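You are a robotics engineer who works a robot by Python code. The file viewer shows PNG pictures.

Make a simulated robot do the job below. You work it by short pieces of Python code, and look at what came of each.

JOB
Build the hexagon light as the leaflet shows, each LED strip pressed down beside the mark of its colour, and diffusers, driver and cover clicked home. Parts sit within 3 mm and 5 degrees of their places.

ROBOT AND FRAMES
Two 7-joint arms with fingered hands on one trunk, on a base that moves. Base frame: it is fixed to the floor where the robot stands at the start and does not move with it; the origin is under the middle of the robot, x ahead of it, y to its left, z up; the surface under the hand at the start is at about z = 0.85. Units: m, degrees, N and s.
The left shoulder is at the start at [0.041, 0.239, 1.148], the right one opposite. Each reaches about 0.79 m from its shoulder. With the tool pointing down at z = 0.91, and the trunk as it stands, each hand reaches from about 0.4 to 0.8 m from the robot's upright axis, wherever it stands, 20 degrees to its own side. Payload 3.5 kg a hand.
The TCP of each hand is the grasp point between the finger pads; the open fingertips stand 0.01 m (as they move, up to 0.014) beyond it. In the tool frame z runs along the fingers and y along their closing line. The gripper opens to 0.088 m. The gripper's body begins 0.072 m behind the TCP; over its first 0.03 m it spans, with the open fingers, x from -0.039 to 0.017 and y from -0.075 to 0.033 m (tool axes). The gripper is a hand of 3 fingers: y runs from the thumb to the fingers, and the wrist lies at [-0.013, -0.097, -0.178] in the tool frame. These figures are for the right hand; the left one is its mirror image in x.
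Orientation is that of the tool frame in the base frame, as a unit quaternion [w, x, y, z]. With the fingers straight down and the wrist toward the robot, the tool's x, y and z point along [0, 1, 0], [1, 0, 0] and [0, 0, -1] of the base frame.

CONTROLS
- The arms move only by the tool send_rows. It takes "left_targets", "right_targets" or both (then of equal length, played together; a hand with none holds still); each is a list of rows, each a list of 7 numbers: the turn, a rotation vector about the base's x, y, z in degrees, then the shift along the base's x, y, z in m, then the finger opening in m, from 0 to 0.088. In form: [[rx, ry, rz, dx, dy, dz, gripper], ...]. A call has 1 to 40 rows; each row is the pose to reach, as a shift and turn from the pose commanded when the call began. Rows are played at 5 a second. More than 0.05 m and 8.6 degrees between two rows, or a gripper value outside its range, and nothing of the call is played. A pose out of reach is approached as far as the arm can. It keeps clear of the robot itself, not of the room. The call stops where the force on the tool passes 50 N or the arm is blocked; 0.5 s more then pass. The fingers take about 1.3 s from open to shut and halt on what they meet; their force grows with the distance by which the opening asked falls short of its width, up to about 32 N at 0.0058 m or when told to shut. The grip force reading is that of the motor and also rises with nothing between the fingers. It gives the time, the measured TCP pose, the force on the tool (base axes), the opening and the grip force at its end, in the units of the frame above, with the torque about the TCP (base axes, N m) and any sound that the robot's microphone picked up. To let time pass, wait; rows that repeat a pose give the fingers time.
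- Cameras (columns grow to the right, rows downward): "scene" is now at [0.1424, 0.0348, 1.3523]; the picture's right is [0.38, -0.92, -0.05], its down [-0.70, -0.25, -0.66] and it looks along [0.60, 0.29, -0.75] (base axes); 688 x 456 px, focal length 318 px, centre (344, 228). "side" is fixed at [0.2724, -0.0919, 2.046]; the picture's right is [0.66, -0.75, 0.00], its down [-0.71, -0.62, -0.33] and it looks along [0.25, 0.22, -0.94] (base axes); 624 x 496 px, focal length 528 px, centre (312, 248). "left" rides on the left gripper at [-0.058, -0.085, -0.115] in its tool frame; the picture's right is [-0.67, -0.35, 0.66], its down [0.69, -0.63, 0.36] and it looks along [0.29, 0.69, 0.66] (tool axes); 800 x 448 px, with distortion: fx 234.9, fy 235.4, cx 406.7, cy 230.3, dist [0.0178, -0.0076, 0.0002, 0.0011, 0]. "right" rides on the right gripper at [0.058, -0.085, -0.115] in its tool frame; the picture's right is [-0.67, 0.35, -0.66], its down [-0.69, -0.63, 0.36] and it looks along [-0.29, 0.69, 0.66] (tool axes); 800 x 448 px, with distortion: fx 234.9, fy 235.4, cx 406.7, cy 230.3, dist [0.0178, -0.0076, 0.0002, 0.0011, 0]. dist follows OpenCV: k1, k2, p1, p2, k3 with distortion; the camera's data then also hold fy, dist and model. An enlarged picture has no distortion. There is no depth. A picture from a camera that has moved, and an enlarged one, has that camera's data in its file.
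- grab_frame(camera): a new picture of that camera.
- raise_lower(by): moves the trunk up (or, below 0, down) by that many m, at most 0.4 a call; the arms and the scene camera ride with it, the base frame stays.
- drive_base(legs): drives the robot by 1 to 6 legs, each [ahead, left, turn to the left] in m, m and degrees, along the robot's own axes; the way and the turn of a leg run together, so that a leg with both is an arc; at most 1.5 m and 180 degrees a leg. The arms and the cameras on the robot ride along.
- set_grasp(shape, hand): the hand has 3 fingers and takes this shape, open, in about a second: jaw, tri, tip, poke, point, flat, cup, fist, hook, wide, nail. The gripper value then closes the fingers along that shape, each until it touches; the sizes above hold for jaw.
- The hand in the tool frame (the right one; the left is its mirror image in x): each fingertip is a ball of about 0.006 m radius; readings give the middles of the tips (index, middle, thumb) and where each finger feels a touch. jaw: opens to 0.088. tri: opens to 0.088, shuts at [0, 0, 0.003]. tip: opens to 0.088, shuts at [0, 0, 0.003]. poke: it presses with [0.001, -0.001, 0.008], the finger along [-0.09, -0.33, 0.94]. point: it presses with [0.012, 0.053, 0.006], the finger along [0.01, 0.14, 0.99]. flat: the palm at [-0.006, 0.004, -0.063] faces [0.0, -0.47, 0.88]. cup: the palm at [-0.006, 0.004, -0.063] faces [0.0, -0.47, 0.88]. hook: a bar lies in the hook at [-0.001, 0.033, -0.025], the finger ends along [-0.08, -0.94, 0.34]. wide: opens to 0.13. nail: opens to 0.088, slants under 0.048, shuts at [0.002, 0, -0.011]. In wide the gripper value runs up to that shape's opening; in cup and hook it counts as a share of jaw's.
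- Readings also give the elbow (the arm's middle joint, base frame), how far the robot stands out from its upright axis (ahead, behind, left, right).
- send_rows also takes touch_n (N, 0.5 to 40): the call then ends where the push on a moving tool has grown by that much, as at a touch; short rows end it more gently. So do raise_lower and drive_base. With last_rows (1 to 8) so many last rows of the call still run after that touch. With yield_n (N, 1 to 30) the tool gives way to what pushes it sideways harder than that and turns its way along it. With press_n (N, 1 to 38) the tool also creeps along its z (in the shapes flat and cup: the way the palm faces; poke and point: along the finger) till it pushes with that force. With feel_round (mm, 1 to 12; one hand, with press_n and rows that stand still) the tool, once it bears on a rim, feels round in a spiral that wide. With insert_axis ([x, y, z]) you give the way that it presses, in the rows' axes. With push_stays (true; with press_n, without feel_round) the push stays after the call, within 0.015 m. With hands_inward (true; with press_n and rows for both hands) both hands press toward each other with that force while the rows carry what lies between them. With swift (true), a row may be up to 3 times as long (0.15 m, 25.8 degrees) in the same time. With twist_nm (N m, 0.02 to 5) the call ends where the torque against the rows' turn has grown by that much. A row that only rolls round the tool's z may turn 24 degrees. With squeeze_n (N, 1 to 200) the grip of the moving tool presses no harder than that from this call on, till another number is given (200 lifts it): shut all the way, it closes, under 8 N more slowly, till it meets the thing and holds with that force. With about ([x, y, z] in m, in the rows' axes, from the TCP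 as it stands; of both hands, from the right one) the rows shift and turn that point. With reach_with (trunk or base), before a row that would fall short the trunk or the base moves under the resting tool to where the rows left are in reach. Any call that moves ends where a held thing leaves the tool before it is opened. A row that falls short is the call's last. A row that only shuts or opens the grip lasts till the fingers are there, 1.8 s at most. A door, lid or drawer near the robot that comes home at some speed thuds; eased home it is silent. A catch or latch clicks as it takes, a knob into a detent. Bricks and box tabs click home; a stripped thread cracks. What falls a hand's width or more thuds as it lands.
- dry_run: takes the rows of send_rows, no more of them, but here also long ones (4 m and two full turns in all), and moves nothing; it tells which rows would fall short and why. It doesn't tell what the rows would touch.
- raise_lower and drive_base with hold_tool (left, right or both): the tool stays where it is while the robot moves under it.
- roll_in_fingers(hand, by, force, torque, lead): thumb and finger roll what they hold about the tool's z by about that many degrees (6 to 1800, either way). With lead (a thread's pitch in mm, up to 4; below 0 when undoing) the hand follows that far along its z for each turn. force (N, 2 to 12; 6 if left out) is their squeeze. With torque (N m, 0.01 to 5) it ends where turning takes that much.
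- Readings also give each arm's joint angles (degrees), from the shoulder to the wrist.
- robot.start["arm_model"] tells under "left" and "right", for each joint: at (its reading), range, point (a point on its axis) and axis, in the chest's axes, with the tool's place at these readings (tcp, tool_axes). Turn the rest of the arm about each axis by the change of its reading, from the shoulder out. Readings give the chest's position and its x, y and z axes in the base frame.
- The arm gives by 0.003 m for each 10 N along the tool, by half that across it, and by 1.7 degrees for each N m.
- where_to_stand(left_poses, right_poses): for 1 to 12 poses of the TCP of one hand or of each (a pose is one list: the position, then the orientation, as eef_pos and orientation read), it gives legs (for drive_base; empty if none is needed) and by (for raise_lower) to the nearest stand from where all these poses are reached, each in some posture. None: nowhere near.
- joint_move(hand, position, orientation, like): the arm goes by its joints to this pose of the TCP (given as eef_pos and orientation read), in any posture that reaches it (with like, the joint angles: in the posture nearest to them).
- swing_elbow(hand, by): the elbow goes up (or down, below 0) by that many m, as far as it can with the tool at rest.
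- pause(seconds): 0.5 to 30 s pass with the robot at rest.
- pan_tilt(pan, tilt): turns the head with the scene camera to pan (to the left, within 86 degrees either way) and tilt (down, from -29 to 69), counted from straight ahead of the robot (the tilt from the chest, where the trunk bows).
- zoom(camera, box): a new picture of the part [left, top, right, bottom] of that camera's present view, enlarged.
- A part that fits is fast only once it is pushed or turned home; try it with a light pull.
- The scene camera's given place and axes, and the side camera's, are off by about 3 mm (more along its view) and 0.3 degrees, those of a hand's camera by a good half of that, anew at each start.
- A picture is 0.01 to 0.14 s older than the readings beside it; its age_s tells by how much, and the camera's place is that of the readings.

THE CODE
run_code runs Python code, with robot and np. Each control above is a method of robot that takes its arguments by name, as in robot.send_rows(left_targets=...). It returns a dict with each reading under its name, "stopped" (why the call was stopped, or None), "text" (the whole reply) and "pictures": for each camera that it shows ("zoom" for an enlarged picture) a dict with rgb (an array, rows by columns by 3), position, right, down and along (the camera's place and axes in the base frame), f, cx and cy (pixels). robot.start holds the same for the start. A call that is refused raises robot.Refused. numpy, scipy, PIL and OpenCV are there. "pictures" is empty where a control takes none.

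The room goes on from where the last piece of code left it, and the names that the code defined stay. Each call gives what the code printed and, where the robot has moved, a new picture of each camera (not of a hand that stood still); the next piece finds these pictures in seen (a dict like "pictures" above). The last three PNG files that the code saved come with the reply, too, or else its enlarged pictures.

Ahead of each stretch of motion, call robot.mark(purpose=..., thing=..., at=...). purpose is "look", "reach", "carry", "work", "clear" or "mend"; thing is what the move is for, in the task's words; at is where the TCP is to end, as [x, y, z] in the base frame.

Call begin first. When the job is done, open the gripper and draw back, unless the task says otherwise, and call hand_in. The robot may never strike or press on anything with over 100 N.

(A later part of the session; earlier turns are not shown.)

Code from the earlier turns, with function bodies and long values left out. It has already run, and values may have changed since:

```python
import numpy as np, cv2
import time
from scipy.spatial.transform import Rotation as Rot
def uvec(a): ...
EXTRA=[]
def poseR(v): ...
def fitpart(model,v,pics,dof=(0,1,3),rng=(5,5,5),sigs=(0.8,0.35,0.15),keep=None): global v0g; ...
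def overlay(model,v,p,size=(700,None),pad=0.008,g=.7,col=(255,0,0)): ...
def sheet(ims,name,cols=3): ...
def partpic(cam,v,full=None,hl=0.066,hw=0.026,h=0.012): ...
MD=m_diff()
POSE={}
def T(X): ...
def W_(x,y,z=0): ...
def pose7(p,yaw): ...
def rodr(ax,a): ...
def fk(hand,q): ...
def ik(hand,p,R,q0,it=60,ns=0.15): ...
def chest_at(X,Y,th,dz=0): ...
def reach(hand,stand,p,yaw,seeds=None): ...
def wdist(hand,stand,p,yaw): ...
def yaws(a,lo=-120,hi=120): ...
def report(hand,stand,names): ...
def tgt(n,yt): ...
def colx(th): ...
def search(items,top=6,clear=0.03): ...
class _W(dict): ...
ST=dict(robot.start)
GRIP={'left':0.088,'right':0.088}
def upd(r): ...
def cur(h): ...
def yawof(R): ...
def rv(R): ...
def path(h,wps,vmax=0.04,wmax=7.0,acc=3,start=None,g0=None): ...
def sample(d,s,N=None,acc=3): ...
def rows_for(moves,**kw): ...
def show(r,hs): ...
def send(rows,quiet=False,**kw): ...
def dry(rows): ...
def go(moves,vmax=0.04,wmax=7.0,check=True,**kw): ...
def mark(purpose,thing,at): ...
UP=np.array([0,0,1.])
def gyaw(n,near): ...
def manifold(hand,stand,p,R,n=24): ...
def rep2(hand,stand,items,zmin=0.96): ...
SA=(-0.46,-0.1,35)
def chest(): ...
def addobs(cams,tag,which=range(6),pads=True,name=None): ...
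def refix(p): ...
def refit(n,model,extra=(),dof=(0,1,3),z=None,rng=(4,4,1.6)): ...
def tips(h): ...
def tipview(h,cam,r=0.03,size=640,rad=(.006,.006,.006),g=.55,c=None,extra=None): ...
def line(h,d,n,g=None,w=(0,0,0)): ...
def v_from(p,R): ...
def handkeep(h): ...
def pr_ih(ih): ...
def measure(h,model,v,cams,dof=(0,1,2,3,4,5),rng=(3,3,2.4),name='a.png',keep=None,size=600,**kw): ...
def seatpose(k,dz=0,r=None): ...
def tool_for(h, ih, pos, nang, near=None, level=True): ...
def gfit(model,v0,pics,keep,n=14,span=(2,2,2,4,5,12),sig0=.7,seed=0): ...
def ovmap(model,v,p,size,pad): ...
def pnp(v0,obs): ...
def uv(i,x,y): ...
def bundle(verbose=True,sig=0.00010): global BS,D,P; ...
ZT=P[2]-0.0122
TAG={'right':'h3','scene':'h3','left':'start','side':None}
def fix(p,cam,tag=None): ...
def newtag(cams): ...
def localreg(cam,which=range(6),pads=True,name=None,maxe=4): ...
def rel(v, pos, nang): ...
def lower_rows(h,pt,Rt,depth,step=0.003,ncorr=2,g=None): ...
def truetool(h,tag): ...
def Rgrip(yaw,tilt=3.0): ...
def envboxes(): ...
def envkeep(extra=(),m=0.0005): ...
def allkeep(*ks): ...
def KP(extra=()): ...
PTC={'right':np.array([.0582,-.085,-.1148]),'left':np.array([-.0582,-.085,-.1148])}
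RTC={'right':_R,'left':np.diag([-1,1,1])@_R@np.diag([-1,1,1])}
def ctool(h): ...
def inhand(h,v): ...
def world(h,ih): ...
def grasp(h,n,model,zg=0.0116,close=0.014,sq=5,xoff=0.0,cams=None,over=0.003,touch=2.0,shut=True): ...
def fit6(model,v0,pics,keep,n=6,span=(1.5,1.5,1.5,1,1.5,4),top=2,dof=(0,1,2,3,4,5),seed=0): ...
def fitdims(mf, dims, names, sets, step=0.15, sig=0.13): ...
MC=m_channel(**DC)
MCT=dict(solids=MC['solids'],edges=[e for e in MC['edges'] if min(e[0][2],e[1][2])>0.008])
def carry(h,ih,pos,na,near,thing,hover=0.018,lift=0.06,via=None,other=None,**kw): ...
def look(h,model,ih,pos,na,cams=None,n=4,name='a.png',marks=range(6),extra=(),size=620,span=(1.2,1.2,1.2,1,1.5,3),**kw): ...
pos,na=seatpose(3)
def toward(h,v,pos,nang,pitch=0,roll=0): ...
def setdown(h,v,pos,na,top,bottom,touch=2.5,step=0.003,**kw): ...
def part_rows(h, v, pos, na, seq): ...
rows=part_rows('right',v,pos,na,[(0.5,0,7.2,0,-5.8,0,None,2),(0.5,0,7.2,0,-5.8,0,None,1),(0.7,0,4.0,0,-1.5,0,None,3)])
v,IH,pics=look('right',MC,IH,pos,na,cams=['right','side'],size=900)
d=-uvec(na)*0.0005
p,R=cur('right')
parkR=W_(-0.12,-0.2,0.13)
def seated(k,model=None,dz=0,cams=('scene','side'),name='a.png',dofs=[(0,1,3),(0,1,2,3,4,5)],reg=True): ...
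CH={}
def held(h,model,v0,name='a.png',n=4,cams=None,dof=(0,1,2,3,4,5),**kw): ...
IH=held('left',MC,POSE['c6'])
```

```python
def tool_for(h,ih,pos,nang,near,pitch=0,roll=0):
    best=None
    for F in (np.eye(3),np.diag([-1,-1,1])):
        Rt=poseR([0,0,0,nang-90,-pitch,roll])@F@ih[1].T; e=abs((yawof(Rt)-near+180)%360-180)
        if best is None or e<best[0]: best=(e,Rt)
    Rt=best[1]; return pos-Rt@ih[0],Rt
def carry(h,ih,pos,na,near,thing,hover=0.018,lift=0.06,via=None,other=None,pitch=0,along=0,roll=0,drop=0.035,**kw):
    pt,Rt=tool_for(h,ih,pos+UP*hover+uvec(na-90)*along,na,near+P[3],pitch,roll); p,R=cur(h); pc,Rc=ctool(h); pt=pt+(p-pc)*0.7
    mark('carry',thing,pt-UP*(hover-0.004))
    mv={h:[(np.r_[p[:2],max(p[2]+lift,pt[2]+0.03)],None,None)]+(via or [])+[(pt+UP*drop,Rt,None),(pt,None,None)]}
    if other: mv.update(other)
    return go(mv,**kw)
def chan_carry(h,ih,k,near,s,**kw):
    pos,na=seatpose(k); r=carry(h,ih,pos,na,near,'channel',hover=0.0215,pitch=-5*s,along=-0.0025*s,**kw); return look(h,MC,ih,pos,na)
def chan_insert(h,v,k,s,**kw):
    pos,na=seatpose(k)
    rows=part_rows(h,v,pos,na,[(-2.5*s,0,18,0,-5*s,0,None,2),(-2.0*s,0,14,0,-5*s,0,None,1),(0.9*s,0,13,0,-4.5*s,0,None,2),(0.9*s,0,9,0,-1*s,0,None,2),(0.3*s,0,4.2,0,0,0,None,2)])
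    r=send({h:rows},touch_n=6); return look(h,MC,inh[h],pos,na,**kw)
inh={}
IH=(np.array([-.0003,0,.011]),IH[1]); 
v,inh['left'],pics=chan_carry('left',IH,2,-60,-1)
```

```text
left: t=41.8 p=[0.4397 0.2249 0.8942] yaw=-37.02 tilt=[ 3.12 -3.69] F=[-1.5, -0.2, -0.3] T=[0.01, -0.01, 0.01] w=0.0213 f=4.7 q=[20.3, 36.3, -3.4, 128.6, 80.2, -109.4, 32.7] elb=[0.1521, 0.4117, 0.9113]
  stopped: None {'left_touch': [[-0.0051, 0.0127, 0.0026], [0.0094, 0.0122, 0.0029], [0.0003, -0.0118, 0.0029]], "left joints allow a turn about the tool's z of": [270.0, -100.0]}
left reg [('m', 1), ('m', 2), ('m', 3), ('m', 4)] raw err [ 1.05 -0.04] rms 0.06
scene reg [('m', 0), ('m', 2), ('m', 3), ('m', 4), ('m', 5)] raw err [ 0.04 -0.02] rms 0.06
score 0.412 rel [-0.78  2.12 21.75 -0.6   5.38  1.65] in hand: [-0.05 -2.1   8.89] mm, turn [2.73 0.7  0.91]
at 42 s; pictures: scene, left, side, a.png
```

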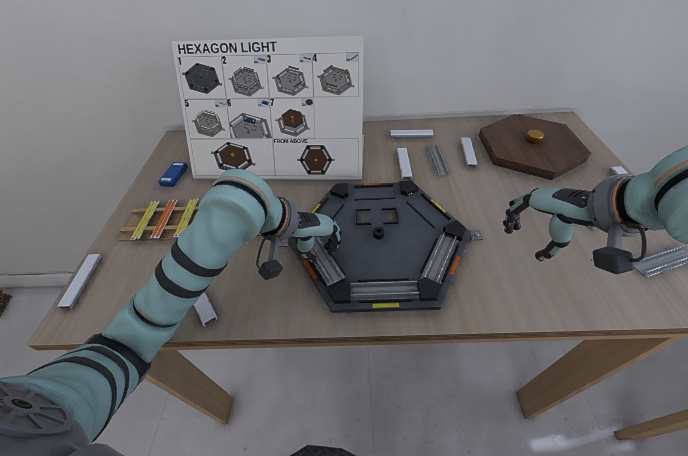

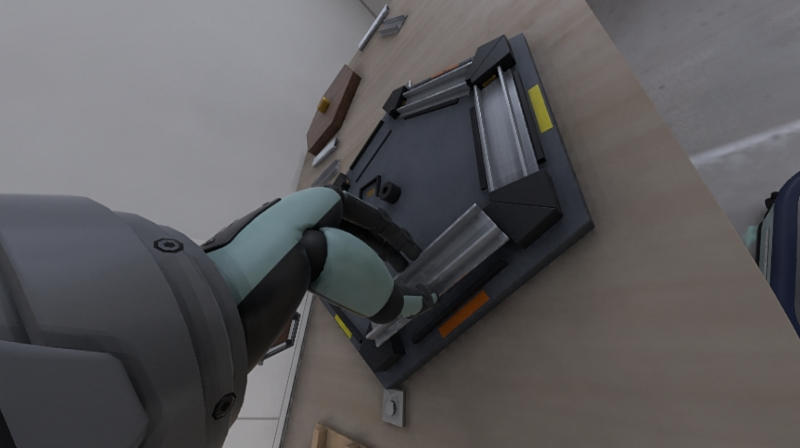

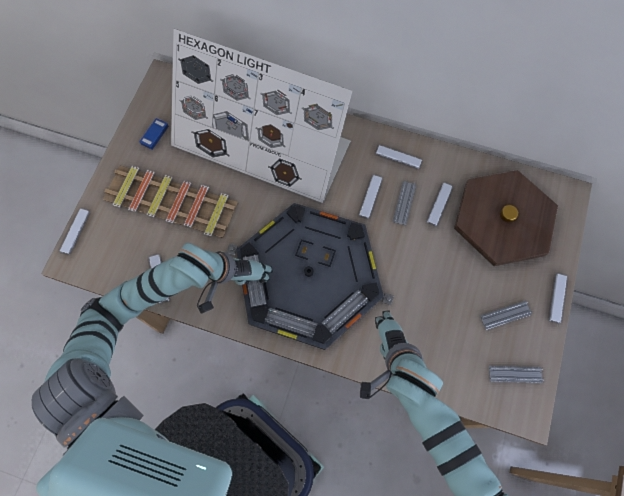

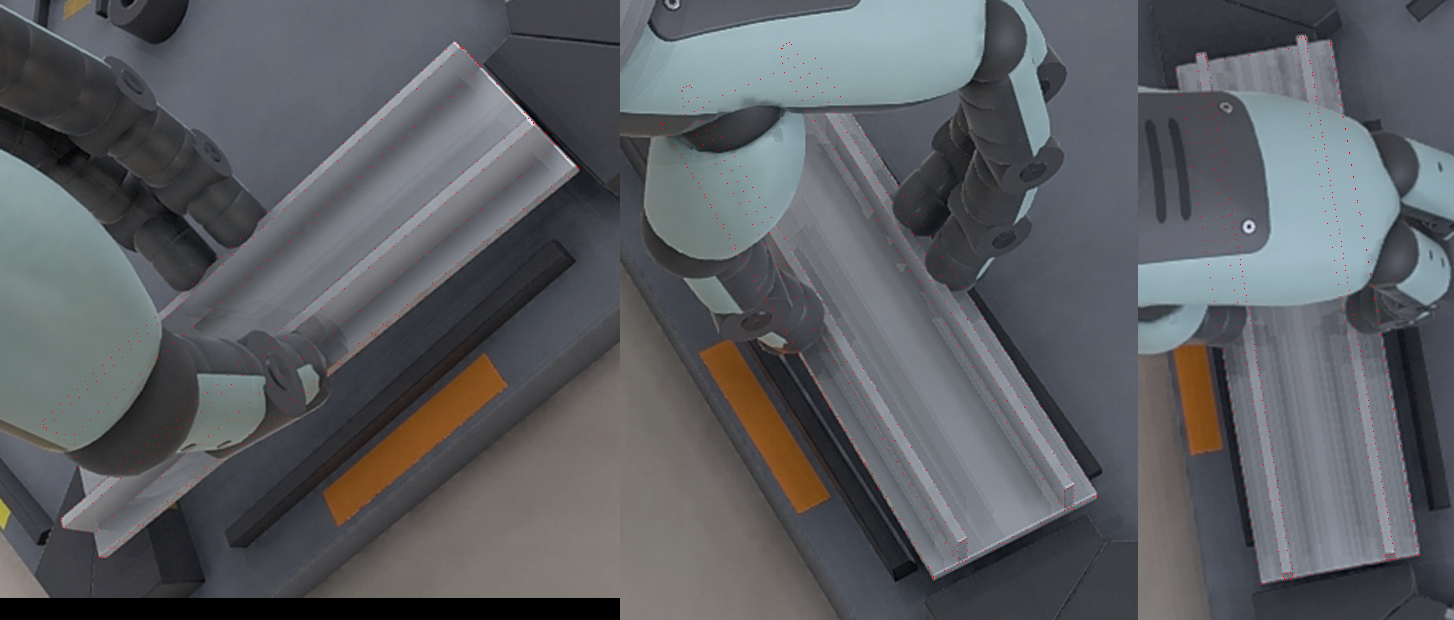

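```python
v,inh['left'],pics=chan_insert('left',v,2,-1)
```

```text
left: t=44.0 p=[0.4412 0.2255 0.8775] yaw=-36.08 tilt=[-2.24 -1.66] F=[-0.3, 1.1, 1.3] T=[0.03, 0.05, -0.02] w=0.0213 f=4.5 q=[17.7, 33.6, -0.8, 124.8, 81.2, -105.0, 27.7] elb=[0.139, 0.3996, 0.9006]
  stopped: None {'left_touch': [[-0.0051, 0.0125, 0.0036], [0.0085, 0.0119, 0.0037], [-0.0009, -0.0149, 0.0057]], "left joints allow a turn about the tool's z of": [270.0, -100.0]}
left reg [('m', 1), ('m', 2), ('m', 3)] raw err [1.82 0.57] rms 0.03
scene reg [('m', 0), ('m', 1), ('m', 2), ('m', 3), ('m', 4), ('m', 5)] raw err [0.03 0.01] rms 0.05
score 0.401 rel [ 0.14  0.59  4.52 -0.12  0.09 -0.18] in hand: [-0.03 -1.99  8.8 ] mm, turn [2.4  0.86 1.01]
at 44 s; pictures: scene, left, side, a.png
```

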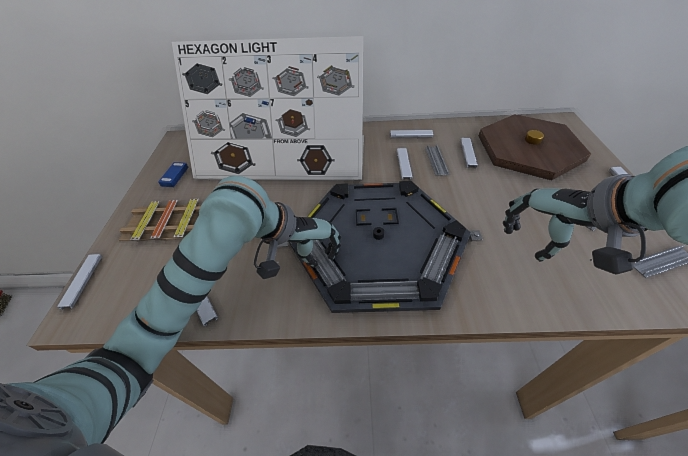

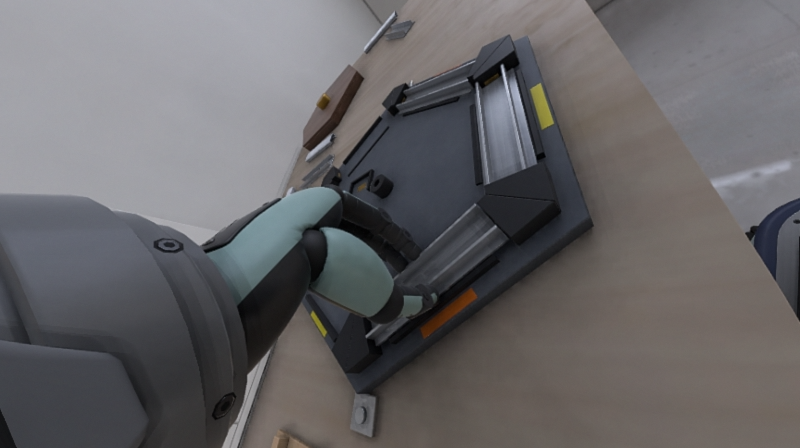

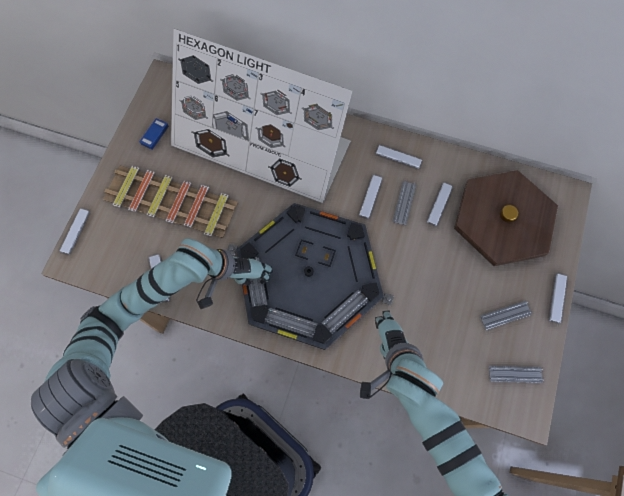

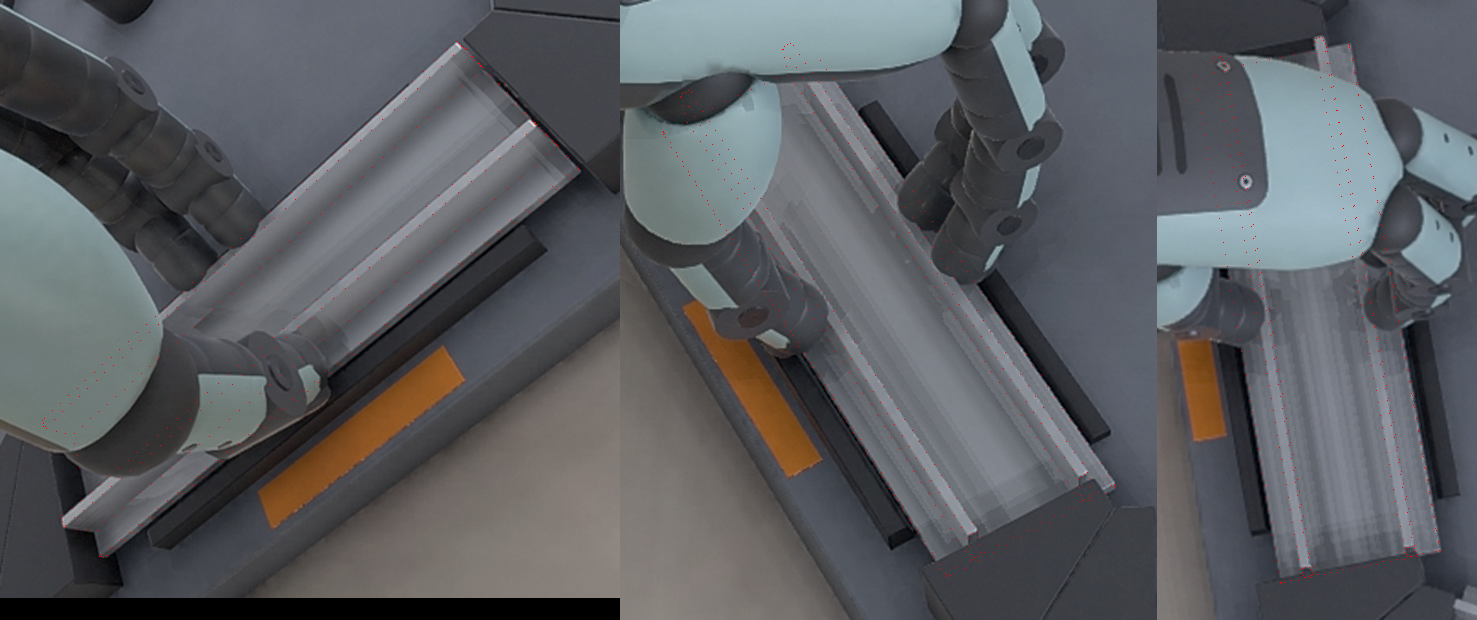

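```python
def release(h,thing,nxt,g=0.033,shift=(0,0,0),up=0.06,other=None,**kw):
    p,R=cur(h); mark('clear',thing,p+UP*up)
    send({h:np.array([np.r_[0,0,0,shift,g]])},quiet=True)
    p,R=cur(h); mv={h:[(p+UP*up,None,None)]+nxt}
    if other: mv.update(other)
    return go(mv,**kw)
r=release('left','channel',[(np.array([0.37,0.30,1.02]),Rgrip(-30),0.042)])
CH[2],_=seated(2)
DREF={h:D[h].copy() for h in('left','right')}
EXTRA[1:]=[lambda P,D:(RTC['left']@(D['left'][:3]-DREF['left'][:3])+np.cross(RTC['left']@(D['left'][3:]-DREF['left'][3:]),[0,0,.01]-PTC['left'])-[0,.0023,.0019])[1:]/0.0005,
           lambda P,D:(RTC['right']@(D['right'][:3]-DREF['right'][:3])+np.cross(RTC['right']@(D['right'][3:]-DREF['right'][3:]),[0,0,.01]-PTC['right'])-[0,.0013,.0002])[1:]/0.0005]
localreg('left');localreg('right')
t0=time.time(); s=bundle(); print(time.time()-t0); ZT=P[2]-0.0122; RS=0.1255*P[4]/0.157
```

```text
left: t=47.5 p=[0.3712 0.2997 1.0187] yaw=-29.85 tilt=[-1.38 -2.65] F=[-0.7, -0.3, 0.4] T=[-0.02, 0.0, -0.02] w=0.0407 f=0.0 q=[14.0, 60.2, 23.4, 138.6, 115.0, -112.7, 50.0] elb=[0.1136, 0.4996, 1.0075]
  stopped: None {"left joints allow a turn about the tool's z of": [80.0, -20.0]}
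scene reg [('m', 0), ('m', 1), ('m', 2), ('m', 3), ('m', 4), ('m', 5)] raw err [0.   0.04] rms 0.04
seat 2 0.411 [ 0.44 -0.48  0.   -0.2   0.    0.  ]
seat 2 0.42 [ 0.2  -0.46  0.45 -0.2  -0.08 -0.28]
left reg [('m', 2), ('m', 3), ('m', 4), ('p', 0)] raw err [ 0.45 -0.38] rms 0.04
right reg [('m', 2), ('m', 3), ('m', 4), ('m', 5), ('p', 0)] raw err [-0.18 -0.36] rms 0.05
P [0.53873, 0.15016, 0.86353, 22.80038, 0.15597, 0.02204, 0.02793, 0.04982] sd [0.0004 0.0004 0.0003 0.077  0.0002 0.     0.     0.0001]
side [-0.64 -2.94  2.96] [ 0.13   0.032 -0.103] sd [1.16 1.09 1.38]
scene [-3.3  -1.56  5.05] [-0.343  0.307 -0.227] sd [0.65 0.38 0.65]
right [ 0.06 -1.44 -1.64] [0.12  0.052 0.038] sd [0.43 0.45 0.36]
left [ 0.73 -0.45 -3.46] [ 0.034 -0.112  0.08 ] sd [0.5  0.53 0.43]
rms mm 0.03776981475616162
3.7301840782165527
at 47 s; pictures: scene, left, side, a.png
```

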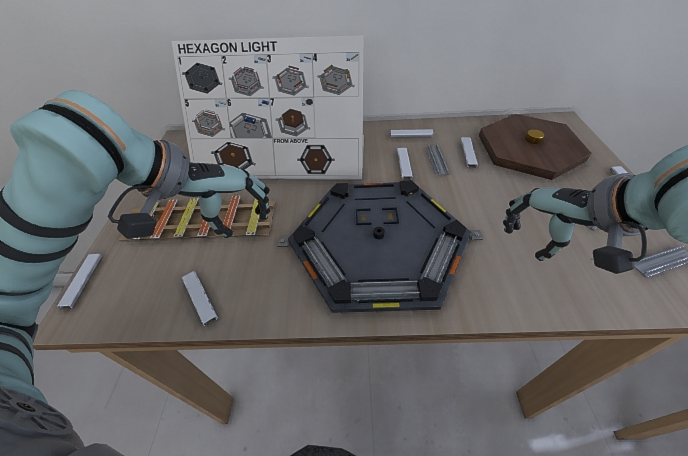

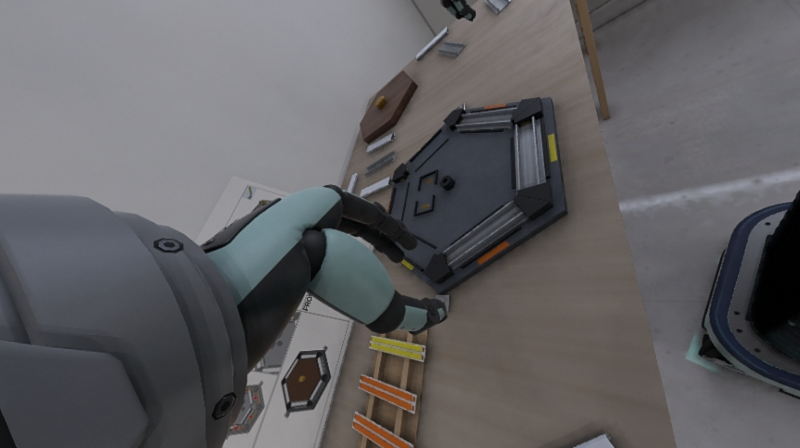

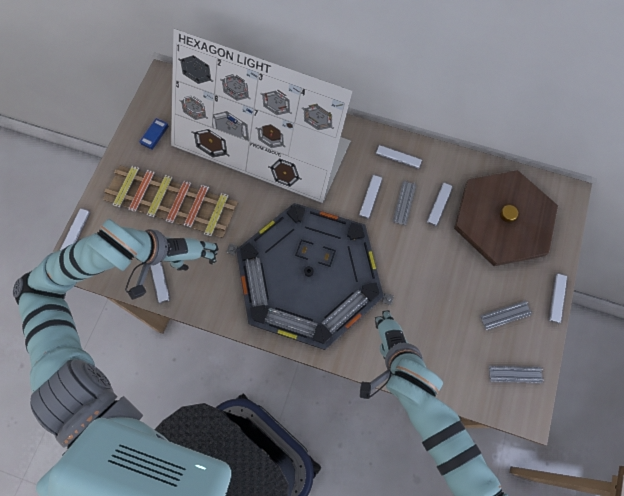

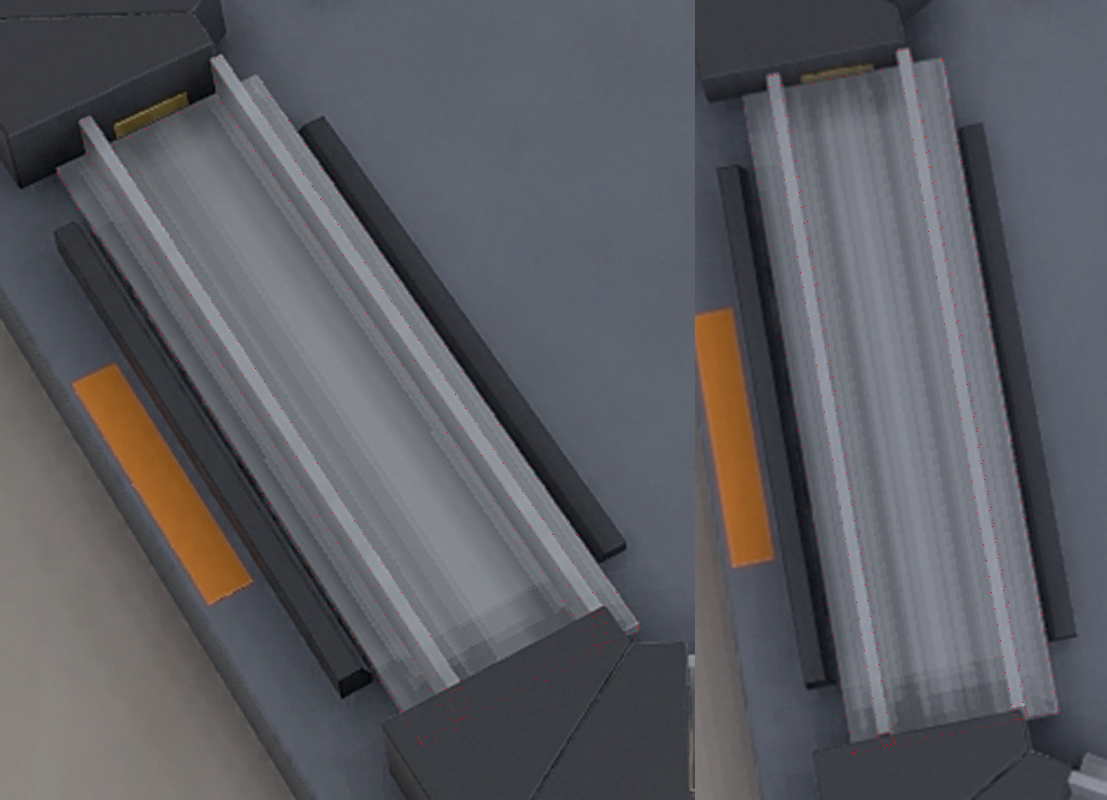

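```python
EXTRA.append(lambda P,D:(P[7]-0.04997)/0.00002)
s=bundle(); ZT=P[2]-0.0122; RS=0.1255*P[4]/0.157
for n in ['c3','c4','c5']: refit(n,MC,['scene'] if n=='c5' else [])
for n in ['d1','d2','d3','d4']: refit(n,MD,['scene'] if n!='d4' else [])
for n in ['d5','d6']: refit(n,MD,['side'])
def drive_to(X,Y,th,**kw):
    x,y,hd=ST['robot x, y, heading']; b=W_(X,Y); dth=th+P[3]-hd; d=np.array([b[0]-x,b[1]-y]); a=np.radians(hd); d=np.array([[np.cos(a),np.sin(a)],[-np.sin(a),np.cos(a)]])@d
    t=np.radians(dth); Mx=np.array([[np.sin(t),-(1-np.cos(t))],[1-np.cos(t),np.sin(t)]])/t if abs(t)>1e-3 else np.eye(2)
    l=np.linalg.solve(Mx,d); leg=[float(l[0]),float(l[1]),float(dth)]; print('leg',leg)
    r=upd(robot.drive_base(legs=[leg],**kw)); x,y,hd=ST['robot x, y, heading']; print(r['stopped'],ST['robot x, y, heading'],T([x,y,0])[:2],hd-P[3],'left',T(ST['left_eef_pos']),'right',T(ST['right_eef_pos'])); return r
mark('reach','channel',POSE['c3'][:3]+UP*0.0116)
r=drive_to(*SA); show(r,['left','right'])
```

```text
P [0.53915, 0.15025, 0.86328, 22.80768, 0.15633, 0.02209, 0.02799, 0.04996] sd [0.0004 0.0004 0.0003 0.078  0.0001 0.     0.     0.    ]
side [-0.41 -3.32  0.42] [ 0.131  0.031 -0.11 ] sd [1.16 1.08 0.76]
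scene [-3.34 -1.75  4.03] [-0.343  0.303 -0.233] sd [0.66 0.38 0.46]
right [ 0.25 -1.19 -1.79] [0.125 0.052 0.033] sd [0.43 0.45 0.37]
left [ 0.54 -0.22 -3.65] [ 0.035 -0.11   0.075] sd [0.5  0.53 0.44]
rms mm 0.038043554961881706
c3 [0.76351, -0.25581, 0.85108, -31.0287, 0.0, 0.0] 0.377
c4 [0.66692, -0.34723, 0.85108, -50.38239, 0.0, 0.0] 0.365
c5 [0.83281, 0.09271, 0.85108, 24.94904, 0.0, 0.0] 0.33
d1 [0.78869, 0.16547, 0.85108, 22.04769, 0.0, 0.0] 0.377
d2 [0.88516, 0.02448, 0.85108, 16.27559, 0.0, 0.0] 0.399
d3 [0.92278, 0.18203, 0.85108, -70.47268, 0.0, 0.0] 0.409
d4 [0.87417, -0.32354, 0.85108, 24.93697, 0.0, 0.0] 0.367
d5 [0.2985, 0.40546, 0.85108, 58.61089, 0.0, 0.0] 0.344
d6 [0.24615, 0.64544, 0.85108, 24.57585, 0.0, 0.0] 0.334
leg [0.08107677163001732, -0.1882382267023708, 57.8076797592888]
None [0.1584, -0.1233, 57.3] [-0.457  -0.1046] 34.492320240711194 left [-0.326   0.3528  0.1682] right [0.0027 0.1162 0.1317]
left: t=50.5 p=[0.1019 0.3491 1.0193] yaw=27.42 tilt=[ 1.42 -2.74] F=[-0.2, 0.2, -0.5] T=[-0.03, -0.01, -0.02] w=0.0408 f=0.0 q=[13.9, 60.2, 23.4, 138.7, 114.9, -112.7, 50.1] elb=[-0.2042, 0.2459, 1.0028]
right: t=50.5 p=[0.4966 0.2584 0.9828] yaw=104.83 tilt=[3.24 0.88] F=[0.7, 0.1, 0.5] T=[0.01, 0.0, -0.01] w=0.0406 f=0.0 q=[89.8, 63.2, -77.2, 112.8, 89.3, -53.5, 43.7] elb=[0.6794, -0.0913, 1.1925]
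at 50 s; pictures: scene, right, left, side, 553_zoom.png, 555_zoom.png, 557_zoom.png
```

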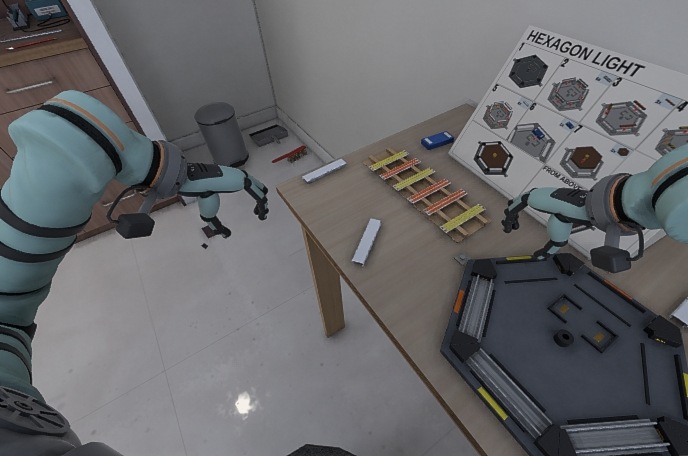

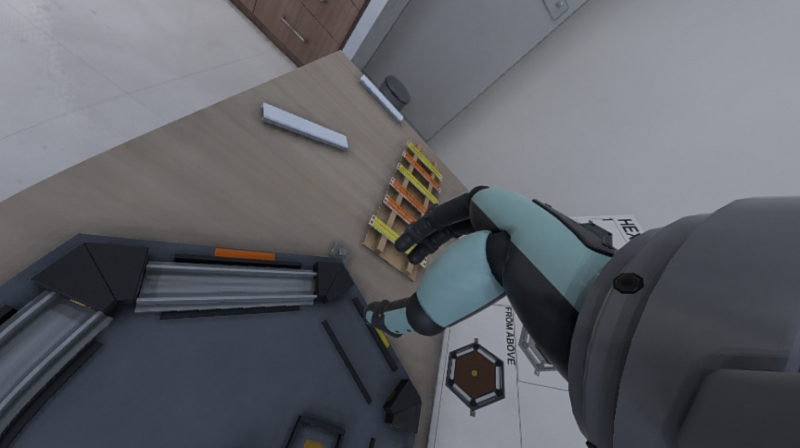

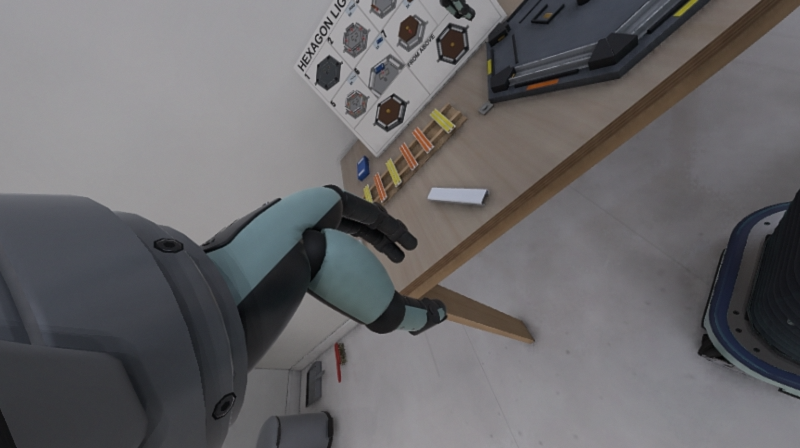

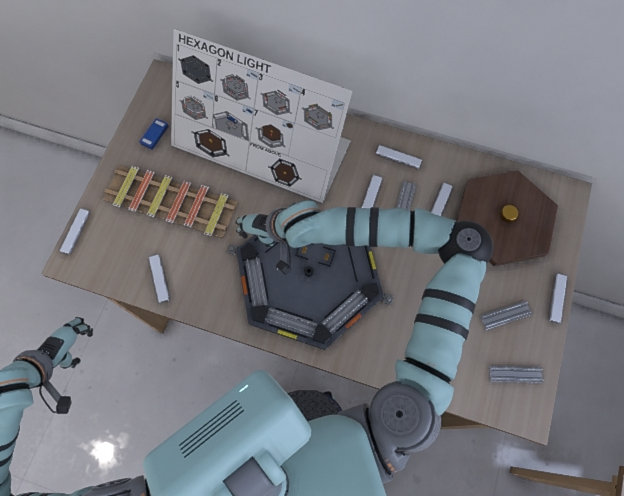

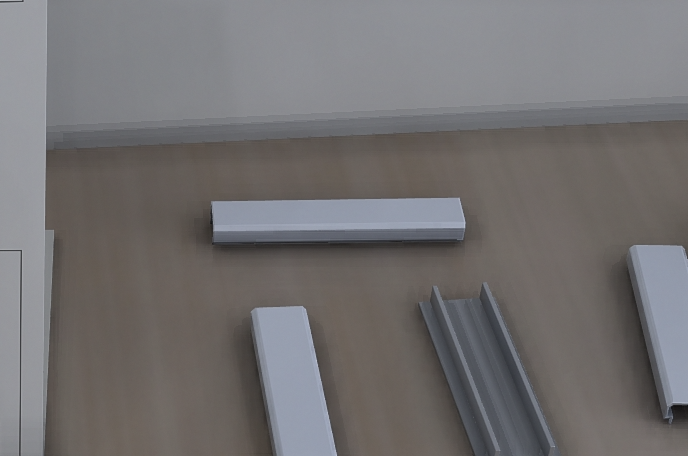

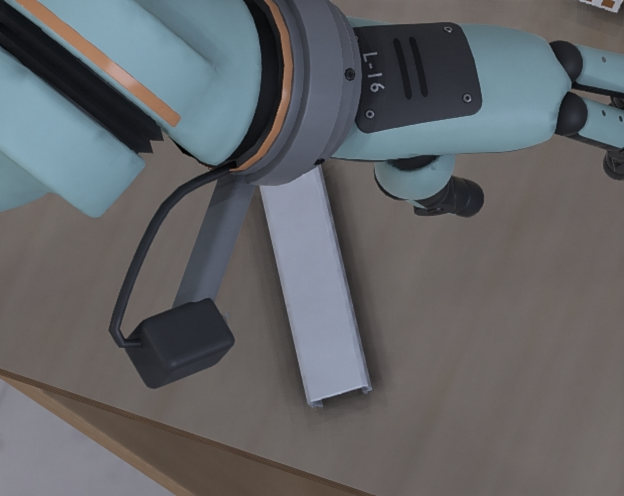

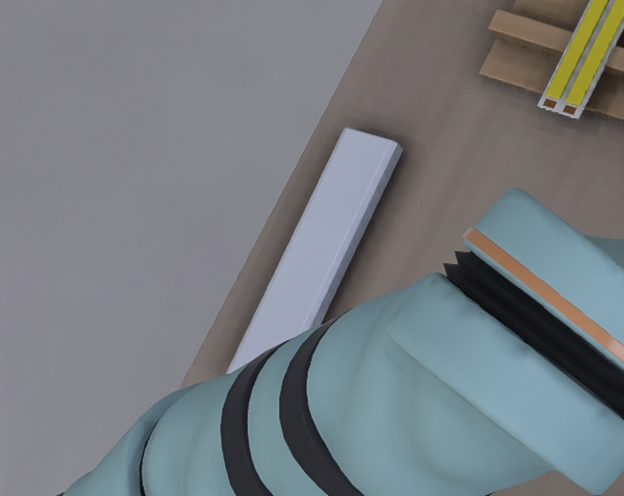

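```python
mark('look','base plate',ST['right_eef_pos'])
r=upd(robot.pan_tilt(pan=-28,tilt=45))
localreg('scene'); localreg('right'); print(BS['scene',TAG['scene']])
def reach_mv(h,n,yt,zg=0.0116,hov=0.012,g=0.042,up=0.08,tilt=3.0):
    gp=np.r_[POSE[n][:2],POSE[n][2]+zg]; return [(gp+UP*up,Rgrip(gyaw(n,yt),tilt),g),(gp+UP*hov,None,None)],gp
for n,yt in [('c3',36),('c4',17),('c5',92)]:
    w,gp=reach_mv('right',n,yt); rows=rows_for({'right':w}); print(n,dry(rows))
def simulate(h,rows,q=None,start=None,ns=0.02):
    t,Rc=chest(); p0,R0=start or cur(h); q=np.array(ST[h+'_joint angles']) if q is None else q; out=[]
    for r in rows:
        q,e,mg=ik(h,Rc.T@(p0+r[3:6]-t),Rc.T@Rot.from_rotvec(np.radians(r[:3])).as_matrix()@R0,q,it=14,ns=ns); out.append((q,e,mg,T(Rc@fk(h,q)[2][3]+t)))
    return out
for n,yt in [('c3',36),('c4',17),('c5',92)]:
    w,gp=reach_mv('right',n,yt); o=simulate('right',rows_for({'right':w})['right']); print(n,[(round(x[2]),round(x[3][2],2)) for x in o],o[-1][0].round(),o[-1][3])
```

```text
scene reg [('m', 0), ('m', 1), ('m', 2), ('m', 3), ('m', 4), ('m', 5), ('p', 0)] raw err [ 0.34 -0.31] rms 0.06
right reg [('m', 2)] raw err [0.19 0.87] rms 0.04
[ 0.0002 -0.0001 -0.0002  0.0004  0.0002 -0.0001]
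c3 every row is in reach
right fingertips at the last pose, as now bent (base frame): [[0.772, -0.231, 0.872], [0.784, -0.238, 0.873], [0.749, -0.279, 0.87]]
c4 right hand would fall short: row 7, 8, 9, 10, 11, 12, 13, 14, 15, 16, 17, 18, 19, 20 (row 7: joint 4 at its end (1 is at the shoulder); short by 0.025 m and 3.0 degrees; another posture of the arm reaches the last pose; with reach_with the robot looks for a place from which the rows are in reach)
right fingertips at the last pose, as now bent (base frame): [[0.684, -0.327, 0.872], [0.693, -0.337, 0.873], [0.645, -0.365, 0.87]]
c5 every row is in reach
right fingertips at the last pose, as now bent (base frame): [[0.816, 0.115, 0.872], [0.829, 0.12, 0.873], [0.843, 0.068, 0.87]]
c3 [(31, np.float64(0.34)), (27, np.float64(0.34)), (22, np.float64(0.34)), (17, np.float64(0.35)), (12, np.float64(0.36)), (8, np.float64(0.37)), (5, np.float64(0.38)), (4, np.float64(0.39)), (3, np.float64(0.41)), (3, np.float64(0.42)), (4, np.float64(0.44)), (7, np.float64(0.44)), (9, np.float64(0.43)), (5, np.float64(0.42)), (2, np.float64(0.4)), (0, np.float64(0.39)), (0, np.float64(0.37)), (0, np.float64(0.37)), (0, np.float64(0.36))] [  99.  147. -135.  111.  141.  -26.  -53.] [-0.2618 -0.5548  0.3622]
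c4 [(31, np.float64(0.34)), (26, np.float64(0.34)), (20, np.float64(0.34)), (12, np.float64(0.35)), (6, np.float64(0.36)), (0, np.float64(0.37)), (0, np.float64(0.38)), (0, np.float64(0.4)), (0, np.float64(0.43)), (0, np.float64(0.45)), (0, np.float64(0.47)), (0, np.float64(0.46)), (0, np.float64(0.46)), (0, np.float64(0.46)), (0, np.float64(0.46)), (0, np.float64(0.46)), (0, np.float64(0.46)), (0, np.float64(0.47)), (0, np.float64(0.47)), (1, np.float64(0.47))] [  56.  146. -136.  126.   65.   30.    7.] [-0.2568 -0.5131  0.4683]
c5 [(32, np.float64(0.34)), (32, np.float64(0.34)), (33, np.float64(0.34)), (34, np.float64(0.33)), (37, np.float64(0.33)), (40, np.float64(0.33)), (38, np.float64(0.33)), (31, np.float64(0.32)), (24, np.float64(0.31)), (19, np.float64(0.3)), (14, np.float64(0.29)), (12, np.float64(0.28)), (11, np.float64(0.27)), (12, np.float64(0.26))] [ 57.  74. -58.  58. 152. -73. -57.] [ 0.0085 -0.3837  0.2623]
at 52 s; pictures: scene, side, 569_zoom.png, 571_zoom.png, 572_zoom.png
```

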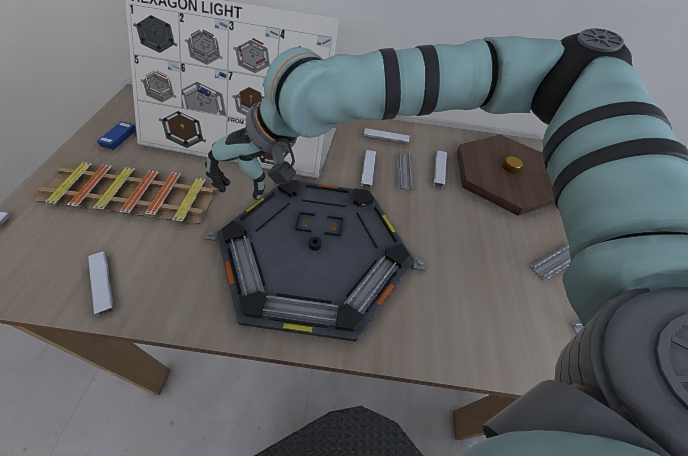

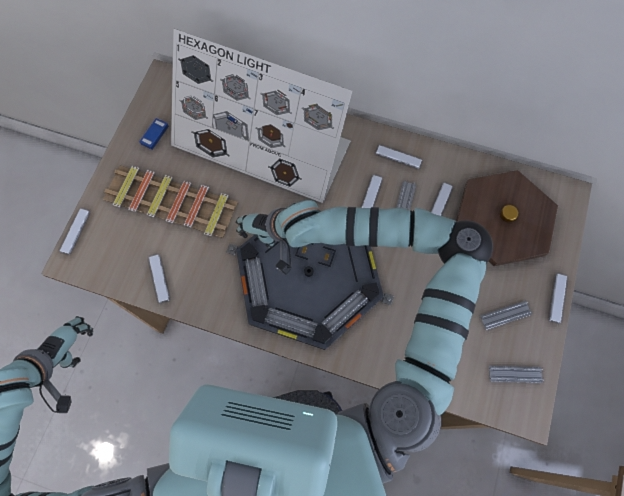

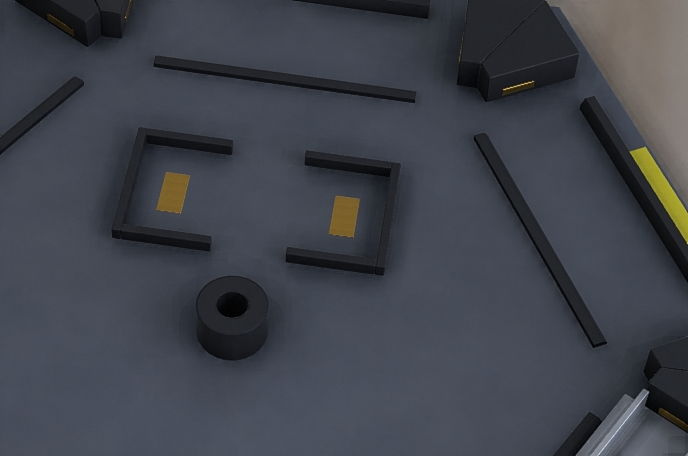

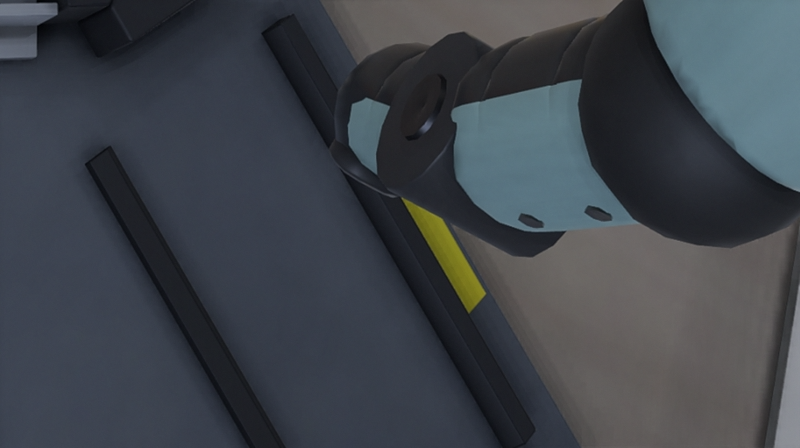

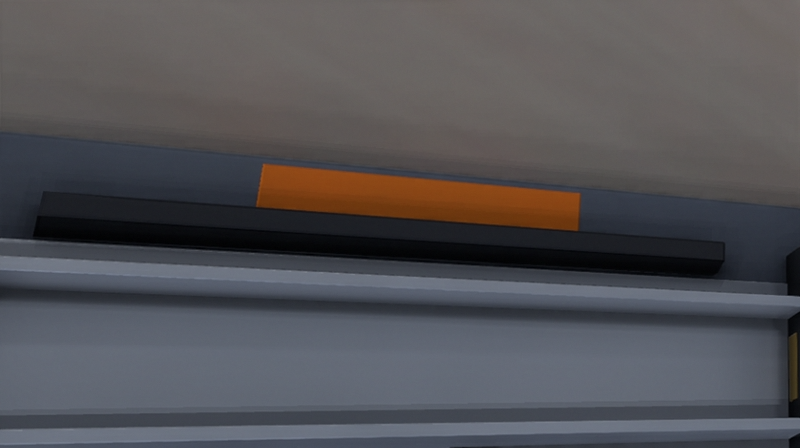

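```python
w,gp=reach_mv('right','c5',92); mark('reach','channel',gp)
r=go({'right':w})
r=grasp('right','c5',MC)
IH=held('right',MC,POSE['c5'])
```

```text
right: t=55.8 p=[0.8315 0.0921 0.8751] yaw=115.07 tilt=[2.87 1.34] F=[-0.5, 0.6, 0.2] T=[0.03, 0.02, 0.03] w=0.0406 f=0.1 q=[53.8, 74.2, -52.2, 59.0, 149.2, -75.3, -54.8] elb=[0.6967, -0.2072, 1.1059]
  stopped: None {"right joints allow a turn about the tool's z of": [40.0, -30.0]}
centre by [0.6 0.1 0. ] 0.15 height 13.3 score 0.333
right: t=57.7 p=[0.8332 0.0943 0.8615] yaw=114.96 tilt=[2.76 1.32] F=[-0.5, -1.6, -0.2] T=[0.0, 0.0, -0.03] w=0.0411 f=0.1 q=[53.0, 72.7, -51.9, 57.6, 148.7, -74.7, -56.2] elb=[0.693, -0.2012, 1.0972]
  stopped: stopped in row 7 (right hand): the force on the tool changed by as much as was asked; the commanded pose now lies on the row's line, as far along as the tool got {"right joints allow a turn about the tool's z of": [40.0, -30.0], 'stopped in row 7 (right hand)': "the force on the tool changed by as much as was asked; the commanded pose now lies on the row's line, as far along as the tool got"}
[[0.0048, 0.0267, 0.004], [-0.009, 0.0269, 0.0025], [0.0001, -0.0275, 0.0037]]
right: t=58.8 p=[0.8333 0.0943 0.8615] yaw=114.85 tilt=[2.79 1.2 ] F=[-0.4, 0.3, 0.6] T=[-0.02, -0.03, 0.01] w=0.0206 f=5.2 q=[52.9, 72.7, -51.9, 57.6, 148.7, -74.6, -56.2] elb=[0.693, -0.2012, 1.0972]
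  stopped: None {'right_touch': [[0.006, 0.0122, 0.0037], [-0.0086, 0.012, 0.003], [-0.0005, -0.0132, 0.0021]], "right joints allow a turn about the tool's z of": [40.0, -30.0]}
[[0.0057, 0.0156, 0.0032], [-0.0089, 0.0154, 0.0032], [-0.0002, -0.0167, 0.0019]]
score 0.353 [ 0.8297  0.0973  0.8487 26.1585 -0.2102  3.484 ] in hand: [-0.36  2.7  14.57] mm, turn [-0.34 -0.26 -1.16]
at 59 s; pictures: scene, right, side, a.png
```

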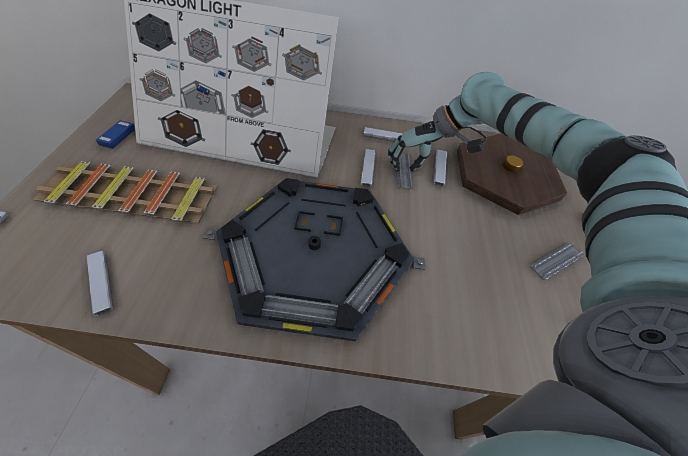

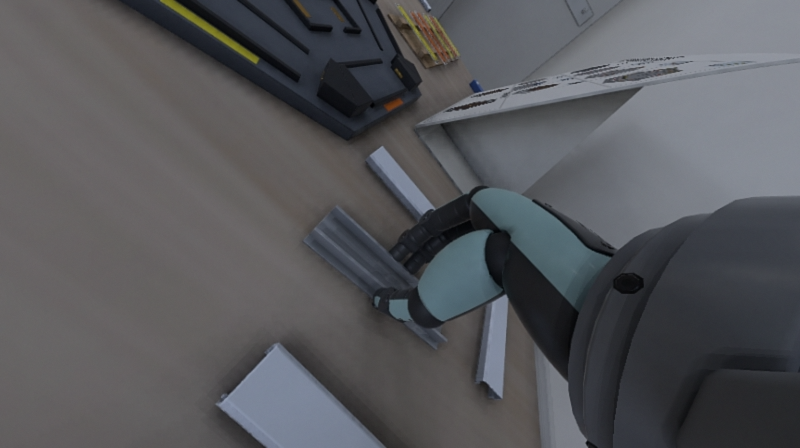

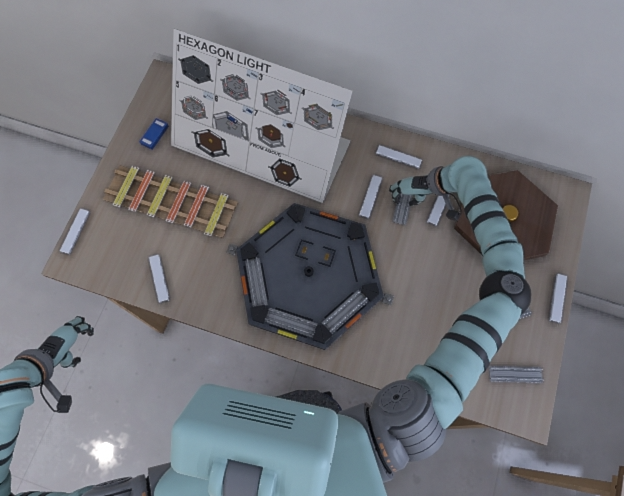

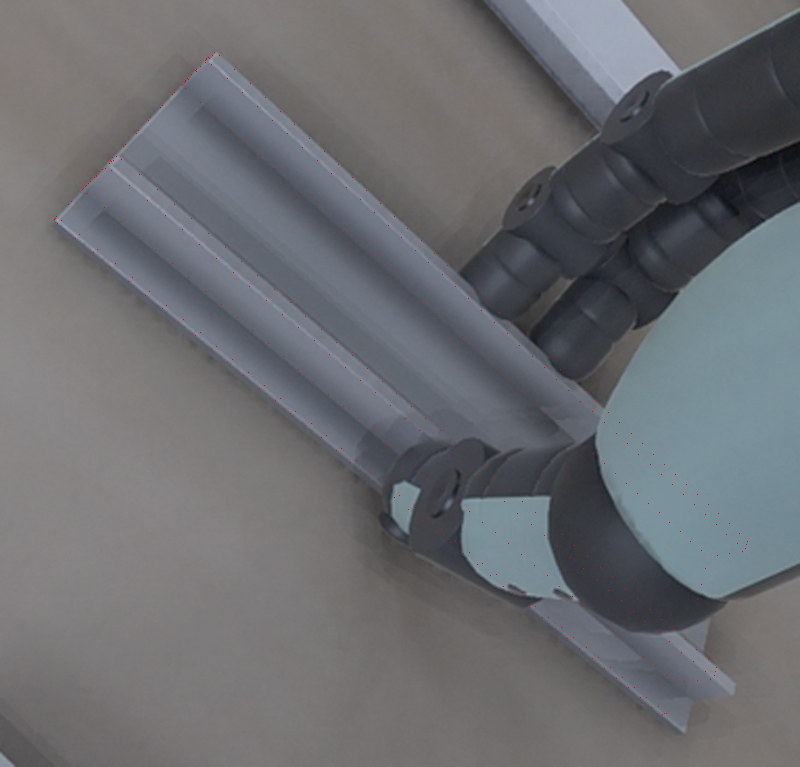

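```python
def nominal(ih,y=-0.0003,z=0.0112,roll=2.3):
    sg=np.sign(ih[1][0,0]); F=np.diag([sg,-sg,-1]); e=np.degrees(Rot.from_matrix(ih[1]@F).as_rotvec())
    return np.array([ih[0][0],y,z]),Rot.from_rotvec(np.radians([roll,0.3,e[2]])).as_matrix()@F
IH=nominal(IH); print(pr_ih(IH))
v,inh['right'],pics=chan_carry('right',IH,5,120,1)
```

```text
in hand: [-0.36 -0.3  11.2 ] mm, turn [ 2.3   0.3  -1.16]
right: t=61.1 p=[0.6409 0.0726 0.8982] yaw=142.00 tilt=[ 5.37 -1.33] F=[0.4, 0.2, -0.7] T=[-0.03, 0.02, 0.01] w=0.0196 f=4.9 q=[42.7, 87.8, -46.7, 108.2, 138.5, -61.5, -54.3] elb=[0.6859, -0.2727, 1.1415]
  stopped: None {'right_touch': [[0.005, 0.0113, 0.0027], [-0.0093, 0.0112, 0.0042], [-0.0001, -0.0131, 0.004]], "right joints allow a turn about the tool's z of": [30.0, -210.0]}
right reg [('m', 0), ('m', 3), ('m', 4), ('m', 5)] raw err [-0.4   0.93] rms 0.08
scene reg [('m', 0), ('m', 1), ('m', 2), ('m', 3), ('m', 4)] raw err [ 0.33 -0.2 ] rms 0.04
score 0.409 rel [-1.65  1.77 23.38 -0.26 -6.57 -1.36] in hand: [-0.79 -0.47 10.35] mm, turn [ 1.03 -1.58 -0.81]
at 61 s; pictures: scene, right, side, a.png
```

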